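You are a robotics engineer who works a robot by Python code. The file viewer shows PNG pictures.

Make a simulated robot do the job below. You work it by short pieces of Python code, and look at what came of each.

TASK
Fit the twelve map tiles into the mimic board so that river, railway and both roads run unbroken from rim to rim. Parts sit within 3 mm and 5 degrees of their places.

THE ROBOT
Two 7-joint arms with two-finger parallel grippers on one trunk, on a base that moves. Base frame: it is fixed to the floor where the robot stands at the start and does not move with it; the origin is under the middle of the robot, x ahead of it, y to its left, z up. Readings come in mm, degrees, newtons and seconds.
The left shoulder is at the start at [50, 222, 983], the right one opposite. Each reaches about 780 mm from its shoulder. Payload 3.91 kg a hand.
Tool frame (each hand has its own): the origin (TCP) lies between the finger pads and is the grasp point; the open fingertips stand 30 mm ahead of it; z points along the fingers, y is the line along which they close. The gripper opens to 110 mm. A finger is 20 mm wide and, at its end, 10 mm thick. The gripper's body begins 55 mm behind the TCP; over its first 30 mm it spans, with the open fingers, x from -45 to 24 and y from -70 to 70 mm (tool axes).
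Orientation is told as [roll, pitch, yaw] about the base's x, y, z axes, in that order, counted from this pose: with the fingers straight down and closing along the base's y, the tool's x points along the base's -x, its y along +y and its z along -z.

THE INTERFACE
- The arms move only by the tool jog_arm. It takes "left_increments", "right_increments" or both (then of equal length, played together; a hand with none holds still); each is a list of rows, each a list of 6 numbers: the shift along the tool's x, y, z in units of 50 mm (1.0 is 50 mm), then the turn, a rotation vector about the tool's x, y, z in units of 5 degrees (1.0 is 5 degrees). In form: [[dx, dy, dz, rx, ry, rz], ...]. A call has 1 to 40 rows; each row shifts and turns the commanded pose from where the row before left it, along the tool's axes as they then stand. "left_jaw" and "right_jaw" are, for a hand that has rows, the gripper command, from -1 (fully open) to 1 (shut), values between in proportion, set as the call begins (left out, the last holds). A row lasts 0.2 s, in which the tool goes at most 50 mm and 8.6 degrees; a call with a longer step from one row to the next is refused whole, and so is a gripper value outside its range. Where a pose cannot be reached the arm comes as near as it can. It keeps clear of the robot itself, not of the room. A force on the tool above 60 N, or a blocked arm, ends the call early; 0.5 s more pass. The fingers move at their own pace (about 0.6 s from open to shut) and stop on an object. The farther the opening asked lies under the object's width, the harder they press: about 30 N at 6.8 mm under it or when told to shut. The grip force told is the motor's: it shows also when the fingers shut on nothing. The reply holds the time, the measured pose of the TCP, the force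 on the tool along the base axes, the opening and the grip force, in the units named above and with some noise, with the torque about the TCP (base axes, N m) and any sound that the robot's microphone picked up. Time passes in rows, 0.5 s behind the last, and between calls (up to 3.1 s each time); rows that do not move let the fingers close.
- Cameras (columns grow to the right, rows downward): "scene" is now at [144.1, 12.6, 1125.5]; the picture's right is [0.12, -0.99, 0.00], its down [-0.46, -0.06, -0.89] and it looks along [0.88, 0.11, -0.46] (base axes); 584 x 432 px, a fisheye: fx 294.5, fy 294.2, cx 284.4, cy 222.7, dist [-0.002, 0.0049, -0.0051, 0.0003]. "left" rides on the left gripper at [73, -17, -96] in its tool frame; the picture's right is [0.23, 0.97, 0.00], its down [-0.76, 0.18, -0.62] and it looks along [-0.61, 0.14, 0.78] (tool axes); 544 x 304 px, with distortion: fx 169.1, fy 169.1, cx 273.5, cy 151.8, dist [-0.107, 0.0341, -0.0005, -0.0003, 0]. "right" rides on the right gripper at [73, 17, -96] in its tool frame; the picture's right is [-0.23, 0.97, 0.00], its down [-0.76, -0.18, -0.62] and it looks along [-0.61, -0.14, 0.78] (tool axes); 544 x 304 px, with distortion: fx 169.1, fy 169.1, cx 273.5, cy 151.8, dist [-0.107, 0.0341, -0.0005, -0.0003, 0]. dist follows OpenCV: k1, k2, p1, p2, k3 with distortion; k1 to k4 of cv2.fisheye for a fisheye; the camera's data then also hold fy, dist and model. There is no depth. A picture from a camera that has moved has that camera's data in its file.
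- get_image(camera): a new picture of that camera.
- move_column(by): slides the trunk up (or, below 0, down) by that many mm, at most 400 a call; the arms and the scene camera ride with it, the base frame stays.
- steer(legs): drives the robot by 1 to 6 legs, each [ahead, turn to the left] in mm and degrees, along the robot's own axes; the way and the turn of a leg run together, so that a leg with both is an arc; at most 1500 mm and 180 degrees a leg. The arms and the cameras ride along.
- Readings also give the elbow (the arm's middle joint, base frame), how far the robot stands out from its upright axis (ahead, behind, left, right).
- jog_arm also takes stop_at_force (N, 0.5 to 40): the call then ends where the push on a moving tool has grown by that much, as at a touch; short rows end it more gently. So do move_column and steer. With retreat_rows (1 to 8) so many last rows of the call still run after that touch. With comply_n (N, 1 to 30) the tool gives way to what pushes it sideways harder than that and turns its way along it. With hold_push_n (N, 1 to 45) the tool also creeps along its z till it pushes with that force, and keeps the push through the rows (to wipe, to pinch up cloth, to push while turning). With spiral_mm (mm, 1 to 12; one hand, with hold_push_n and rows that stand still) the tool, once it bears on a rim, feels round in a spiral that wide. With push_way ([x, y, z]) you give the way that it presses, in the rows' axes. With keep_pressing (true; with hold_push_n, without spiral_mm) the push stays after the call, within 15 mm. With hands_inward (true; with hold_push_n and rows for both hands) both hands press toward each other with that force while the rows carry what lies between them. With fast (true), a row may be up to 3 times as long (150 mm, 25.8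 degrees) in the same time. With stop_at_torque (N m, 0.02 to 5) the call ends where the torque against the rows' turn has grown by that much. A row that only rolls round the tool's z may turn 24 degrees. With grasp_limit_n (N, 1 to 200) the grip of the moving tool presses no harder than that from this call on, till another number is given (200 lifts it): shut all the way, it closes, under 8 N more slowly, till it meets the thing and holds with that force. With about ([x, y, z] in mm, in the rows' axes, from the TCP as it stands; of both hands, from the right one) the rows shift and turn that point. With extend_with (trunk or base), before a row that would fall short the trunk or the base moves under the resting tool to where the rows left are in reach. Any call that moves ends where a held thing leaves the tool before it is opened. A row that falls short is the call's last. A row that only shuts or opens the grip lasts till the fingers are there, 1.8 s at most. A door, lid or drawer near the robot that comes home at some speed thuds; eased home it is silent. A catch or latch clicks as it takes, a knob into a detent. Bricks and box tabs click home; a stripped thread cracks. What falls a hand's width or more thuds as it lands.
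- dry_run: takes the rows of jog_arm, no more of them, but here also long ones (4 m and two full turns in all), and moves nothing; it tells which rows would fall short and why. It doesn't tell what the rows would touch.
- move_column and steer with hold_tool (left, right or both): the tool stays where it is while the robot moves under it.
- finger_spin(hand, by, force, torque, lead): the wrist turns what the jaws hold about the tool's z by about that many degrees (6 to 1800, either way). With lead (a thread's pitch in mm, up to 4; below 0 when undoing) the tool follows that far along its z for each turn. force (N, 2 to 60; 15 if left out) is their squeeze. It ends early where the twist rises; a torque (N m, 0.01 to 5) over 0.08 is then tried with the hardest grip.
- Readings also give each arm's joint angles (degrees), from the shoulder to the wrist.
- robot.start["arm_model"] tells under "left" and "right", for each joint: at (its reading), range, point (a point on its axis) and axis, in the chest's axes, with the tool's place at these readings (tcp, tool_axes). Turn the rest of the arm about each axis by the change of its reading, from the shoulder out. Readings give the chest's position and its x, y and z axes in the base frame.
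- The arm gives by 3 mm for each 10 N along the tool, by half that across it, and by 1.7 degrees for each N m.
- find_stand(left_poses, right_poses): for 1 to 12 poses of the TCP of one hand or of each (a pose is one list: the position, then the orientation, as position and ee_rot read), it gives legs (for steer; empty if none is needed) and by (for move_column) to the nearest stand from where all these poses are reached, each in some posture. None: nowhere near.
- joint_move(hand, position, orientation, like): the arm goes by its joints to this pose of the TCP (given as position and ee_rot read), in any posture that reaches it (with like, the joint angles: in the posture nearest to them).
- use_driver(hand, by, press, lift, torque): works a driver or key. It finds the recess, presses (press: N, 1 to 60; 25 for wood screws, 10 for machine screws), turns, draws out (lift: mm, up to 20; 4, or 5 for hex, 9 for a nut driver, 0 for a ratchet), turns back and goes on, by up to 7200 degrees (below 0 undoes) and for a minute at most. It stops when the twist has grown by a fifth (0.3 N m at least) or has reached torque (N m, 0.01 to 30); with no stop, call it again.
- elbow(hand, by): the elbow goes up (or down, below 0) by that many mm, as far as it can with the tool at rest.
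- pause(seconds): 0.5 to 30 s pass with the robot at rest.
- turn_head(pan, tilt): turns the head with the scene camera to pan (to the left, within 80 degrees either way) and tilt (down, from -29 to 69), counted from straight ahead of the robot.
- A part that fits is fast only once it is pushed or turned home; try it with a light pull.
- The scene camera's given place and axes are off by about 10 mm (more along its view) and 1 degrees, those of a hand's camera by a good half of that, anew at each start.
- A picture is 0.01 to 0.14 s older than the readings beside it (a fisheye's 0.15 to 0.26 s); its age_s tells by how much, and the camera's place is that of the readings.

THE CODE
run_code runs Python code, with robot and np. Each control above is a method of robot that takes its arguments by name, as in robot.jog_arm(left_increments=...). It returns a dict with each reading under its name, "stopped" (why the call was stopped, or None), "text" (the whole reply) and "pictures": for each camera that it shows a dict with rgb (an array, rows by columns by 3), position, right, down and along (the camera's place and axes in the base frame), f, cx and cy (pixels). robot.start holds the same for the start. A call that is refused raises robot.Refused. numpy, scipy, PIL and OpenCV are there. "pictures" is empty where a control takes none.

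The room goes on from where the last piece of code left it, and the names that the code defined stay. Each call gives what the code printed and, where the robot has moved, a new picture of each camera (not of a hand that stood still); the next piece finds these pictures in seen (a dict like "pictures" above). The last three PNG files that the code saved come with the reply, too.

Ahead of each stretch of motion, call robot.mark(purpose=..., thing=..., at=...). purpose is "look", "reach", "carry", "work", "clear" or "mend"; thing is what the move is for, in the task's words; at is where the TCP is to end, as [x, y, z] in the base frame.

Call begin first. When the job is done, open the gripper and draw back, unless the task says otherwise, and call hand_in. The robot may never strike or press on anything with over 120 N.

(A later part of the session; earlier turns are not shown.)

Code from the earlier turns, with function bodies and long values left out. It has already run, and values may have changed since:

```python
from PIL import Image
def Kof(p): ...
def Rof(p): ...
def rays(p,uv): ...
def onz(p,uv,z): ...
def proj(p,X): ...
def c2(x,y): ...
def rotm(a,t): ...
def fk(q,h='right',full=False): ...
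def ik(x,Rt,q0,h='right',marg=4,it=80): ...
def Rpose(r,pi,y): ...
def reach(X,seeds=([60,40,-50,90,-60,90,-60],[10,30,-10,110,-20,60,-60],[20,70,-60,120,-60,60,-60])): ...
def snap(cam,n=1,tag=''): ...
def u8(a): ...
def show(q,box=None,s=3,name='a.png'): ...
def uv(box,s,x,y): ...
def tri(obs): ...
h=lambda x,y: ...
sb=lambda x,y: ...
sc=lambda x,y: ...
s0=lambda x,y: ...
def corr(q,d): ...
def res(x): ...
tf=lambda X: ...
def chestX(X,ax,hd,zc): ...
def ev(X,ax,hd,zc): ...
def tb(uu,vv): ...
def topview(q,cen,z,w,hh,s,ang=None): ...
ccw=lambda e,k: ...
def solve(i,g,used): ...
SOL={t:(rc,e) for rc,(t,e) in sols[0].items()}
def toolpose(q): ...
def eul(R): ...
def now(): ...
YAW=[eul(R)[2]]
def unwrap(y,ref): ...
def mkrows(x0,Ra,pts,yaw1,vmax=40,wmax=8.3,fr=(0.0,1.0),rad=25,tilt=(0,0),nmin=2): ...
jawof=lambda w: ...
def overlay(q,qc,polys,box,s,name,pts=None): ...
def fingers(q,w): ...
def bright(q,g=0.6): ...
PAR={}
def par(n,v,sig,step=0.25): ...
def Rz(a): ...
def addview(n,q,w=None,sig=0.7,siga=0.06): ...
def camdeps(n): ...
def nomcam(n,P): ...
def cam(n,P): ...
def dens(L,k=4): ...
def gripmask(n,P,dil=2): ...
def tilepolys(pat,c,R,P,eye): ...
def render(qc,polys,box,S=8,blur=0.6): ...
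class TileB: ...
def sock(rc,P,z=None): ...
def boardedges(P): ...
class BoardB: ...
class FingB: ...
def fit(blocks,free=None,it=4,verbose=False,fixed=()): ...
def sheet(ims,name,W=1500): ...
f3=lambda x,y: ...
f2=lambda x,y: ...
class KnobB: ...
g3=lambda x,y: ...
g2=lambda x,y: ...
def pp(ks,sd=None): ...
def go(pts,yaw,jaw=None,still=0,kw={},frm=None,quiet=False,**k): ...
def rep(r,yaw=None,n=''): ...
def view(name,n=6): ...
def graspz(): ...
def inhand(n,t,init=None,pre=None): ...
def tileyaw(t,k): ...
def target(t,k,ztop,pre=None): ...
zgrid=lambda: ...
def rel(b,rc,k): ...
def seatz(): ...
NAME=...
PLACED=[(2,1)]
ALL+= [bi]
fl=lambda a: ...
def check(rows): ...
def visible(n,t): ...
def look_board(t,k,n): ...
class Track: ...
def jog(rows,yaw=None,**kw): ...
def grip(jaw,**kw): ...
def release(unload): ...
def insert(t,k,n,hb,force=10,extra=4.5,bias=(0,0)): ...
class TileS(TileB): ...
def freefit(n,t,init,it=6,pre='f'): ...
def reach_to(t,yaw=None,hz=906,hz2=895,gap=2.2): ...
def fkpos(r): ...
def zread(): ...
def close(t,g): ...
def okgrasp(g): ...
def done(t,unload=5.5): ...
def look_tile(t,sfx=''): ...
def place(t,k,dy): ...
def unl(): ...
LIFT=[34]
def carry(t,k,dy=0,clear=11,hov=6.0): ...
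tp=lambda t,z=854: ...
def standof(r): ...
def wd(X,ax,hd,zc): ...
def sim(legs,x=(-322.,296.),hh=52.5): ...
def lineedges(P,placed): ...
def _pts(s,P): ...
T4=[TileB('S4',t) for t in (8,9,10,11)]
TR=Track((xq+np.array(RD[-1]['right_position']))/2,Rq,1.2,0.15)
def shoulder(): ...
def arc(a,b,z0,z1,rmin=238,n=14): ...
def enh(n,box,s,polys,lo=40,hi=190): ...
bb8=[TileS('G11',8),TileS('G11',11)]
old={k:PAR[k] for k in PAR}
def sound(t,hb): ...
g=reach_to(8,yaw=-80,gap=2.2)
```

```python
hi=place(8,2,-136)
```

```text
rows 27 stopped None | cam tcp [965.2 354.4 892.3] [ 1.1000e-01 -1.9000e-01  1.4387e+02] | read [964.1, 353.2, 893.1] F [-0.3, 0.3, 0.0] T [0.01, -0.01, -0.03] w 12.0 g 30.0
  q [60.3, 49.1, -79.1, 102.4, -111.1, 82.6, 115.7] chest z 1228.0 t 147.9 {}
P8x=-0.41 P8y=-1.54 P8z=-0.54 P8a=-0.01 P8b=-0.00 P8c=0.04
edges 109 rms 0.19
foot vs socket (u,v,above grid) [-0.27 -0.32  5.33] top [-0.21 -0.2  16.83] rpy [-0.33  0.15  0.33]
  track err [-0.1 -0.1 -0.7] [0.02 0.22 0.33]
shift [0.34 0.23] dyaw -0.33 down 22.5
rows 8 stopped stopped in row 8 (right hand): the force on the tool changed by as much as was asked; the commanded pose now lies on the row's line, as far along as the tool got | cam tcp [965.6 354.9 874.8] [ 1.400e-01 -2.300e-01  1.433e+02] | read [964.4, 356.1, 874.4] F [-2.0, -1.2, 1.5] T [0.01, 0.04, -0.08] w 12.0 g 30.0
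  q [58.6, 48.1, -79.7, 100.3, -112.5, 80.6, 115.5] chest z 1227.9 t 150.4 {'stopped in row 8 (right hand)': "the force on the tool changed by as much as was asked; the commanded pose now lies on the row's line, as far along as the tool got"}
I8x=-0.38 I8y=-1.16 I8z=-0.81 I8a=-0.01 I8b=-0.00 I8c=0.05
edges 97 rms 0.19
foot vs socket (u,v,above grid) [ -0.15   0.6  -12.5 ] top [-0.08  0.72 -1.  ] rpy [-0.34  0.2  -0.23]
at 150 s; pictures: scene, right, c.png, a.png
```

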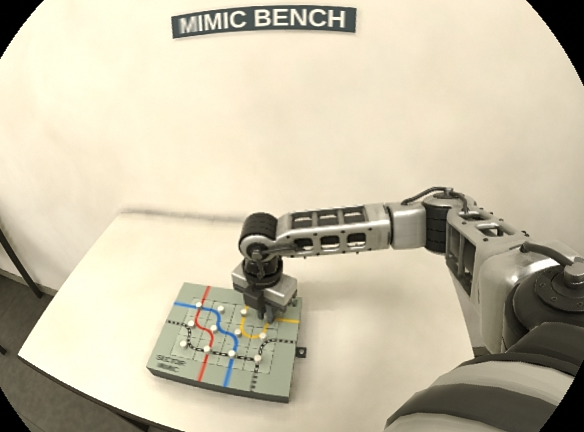

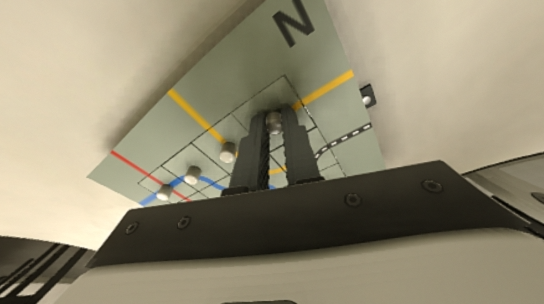

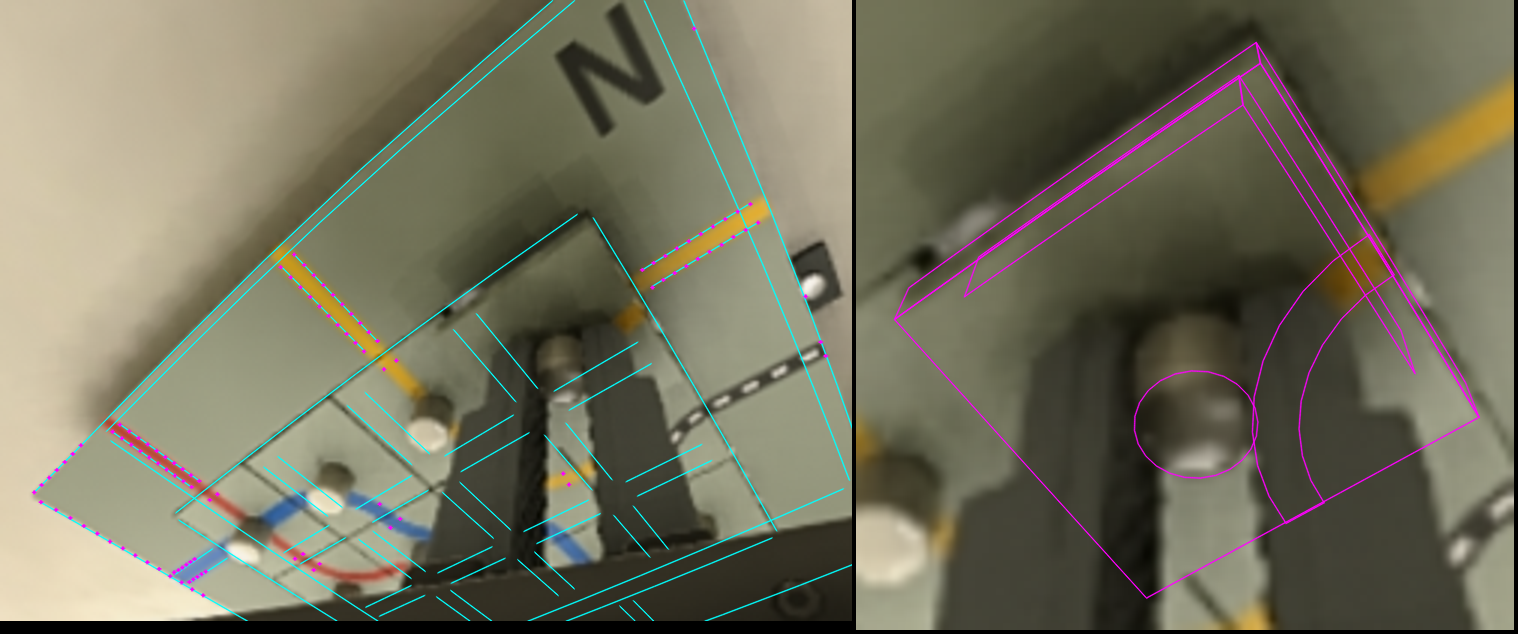

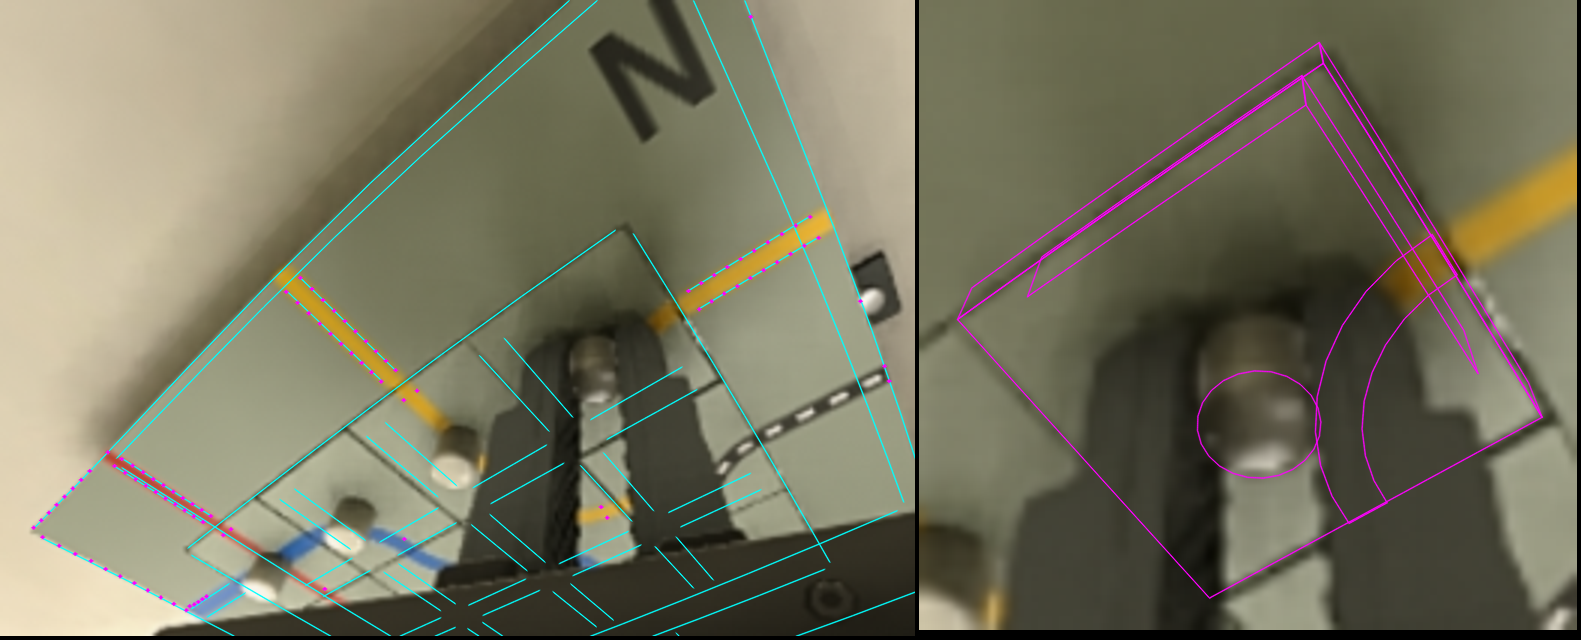

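```python
done(8,unl())
x=TR.x; end=tb(290,260); end[2]=990
robot.mark(purpose='clear',thing=NAME[8],at=fl(end))
rows,_=mkrows(x,TR.R,[[x[0],x[1],920]],YAW[0],vmax=25); check(rows); jog(rows)
rows,_=mkrows(TR.x,TR.R,[end],YAW[0],vmax=42); check(rows); jog(rows,right_jaw=-1)
S5=snap('scene',10,'end'); addview('S5',S5,sig=1,siga=.08); q=view('E',8)
b5=BoardB('S5',placed=PLACED,rng=3); fit([b5],free=['S5'+a for a in 'xyzabc'],it=4); pp(['S5'+a for a in 'xyzabc']); print(b5.rms)
Image.fromarray(topview(cam('S5',PAR),[PAR['bx'],PAR['by']],PAR['bz']-.5,300,250,4.5,PAR['ba'])).save('a.png')
```

```text
rows 1 stopped None | cam tcp [964.4 353.1 875.6] [-1.0000e-02  1.0000e-01  1.4325e+02] | read [964.9, 352.7, 875.9] F [-0.2, 0.1, 0.6] T [0.02, 0.01, 0.0] w 36.3 g 0.1
  q [58.6, 48.4, -79.8, 101.0, -113.1, 80.7, 116.0] chest z 1228.0 t 151.1 {}
  track err [-0.3 -2.6  0. ] [-0.05 -0.11 -0.35]
rows 2 stopped None | cam tcp [965.  354.1 919.5] [-4.0000e-02  1.5000e-01  1.4282e+02] | read [964.9, 352.7, 919.8] F [-0.2, 0.0, 1.7] T [-0.03, 0.0, 0.02] w 36.3 g 0.1
  q [62.4, 50.0, -77.0, 105.0, -109.2, 86.3, 117.5] chest z 1228.0 t 152.0 {}
rows 8 stopped None | cam tcp [924.2 141.6 990.5] [-8.0000e-02  1.6000e-01  1.4284e+02] | read [924.4, 142.2, 989.7] F [0.7, 0.6, 0.7] T [0.0, -0.03, 0.0] w 110.1 g 0.1
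  q [58.6, 96.9, -71.2, 127.5, -94.9, 77.9, 95.6] chest z 1228.0 t 154.0 {}
S5x=-0.53 S5y=0.13 S5z=-0.33 S5a=-0.01 S5b=0.05 S5c=0.04
0.14643756511652017
at 154 s; pictures: scene, right, a.png
```

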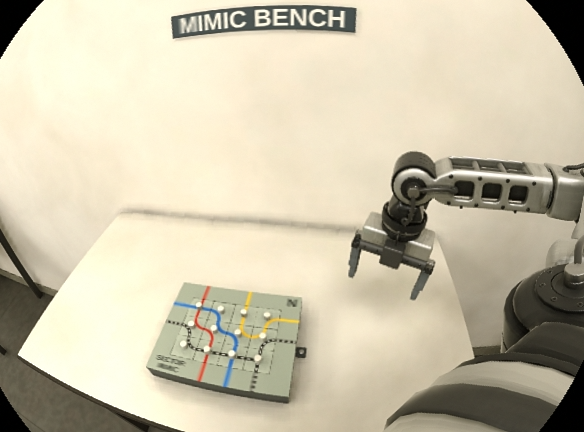

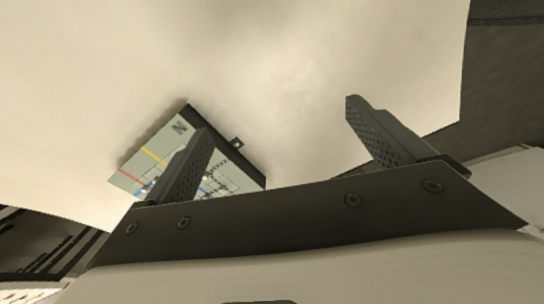

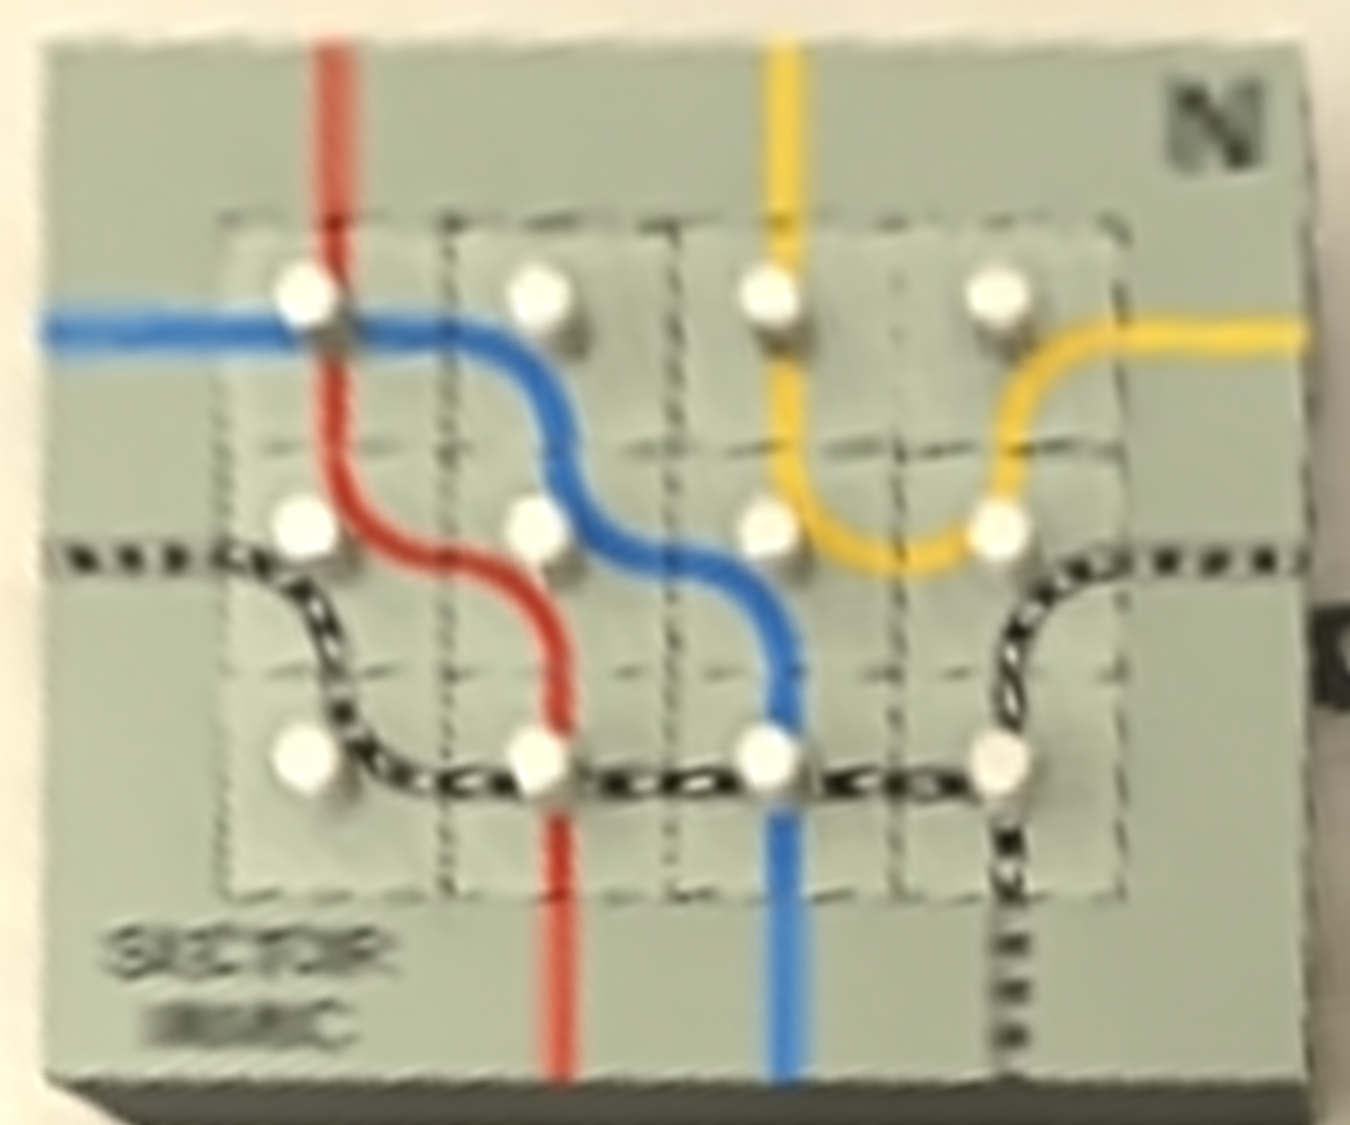

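```python
qc=cam('S5',PAR)
for rc in sorted(PLACED):
    c=sock(rc,PAR); im=topview(qc,c,PAR['bz']-.7+PAR['hk'],24,24,8,PAR['ba']).astype(float).min(2)
    m=im>(np.percentile(im,92)+np.median(im))/2; yy,xx=np.nonzero(m)
    print(rc,'off (mm): ahead %.1f left %.1f'%((95.5-yy.mean())/8,(95.5-xx.mean())/8))
```

```text
(0, 0) off (mm): ahead 0.8 left 1.8
(0, 1) off (mm): ahead 0.2 left 1.0
(0, 2) off (mm): ahead 0.7 left 0.9
(0, 3) off (mm): ahead 1.1 left 1.3
(1, 0) off (mm): ahead 0.6 left 1.6
(1, 1) off (mm): ahead 0.3 left 1.2
(1, 2) off (mm): ahead -0.3 left 1.7
(1, 3) off (mm): ahead -0.5 left 0.6
(2, 0) off (mm): ahead 0.6 left 1.4
(2, 1) off (mm): ahead 0.4 left 1.4
(2, 2) off (mm): ahead 0.9 left 1.3
(2, 3) off (mm): ahead -0.5 left 1.0
at 154 s; pictures: none, as the robot has not moved
```

Request:
hand_in()

```text
Handed in.
```

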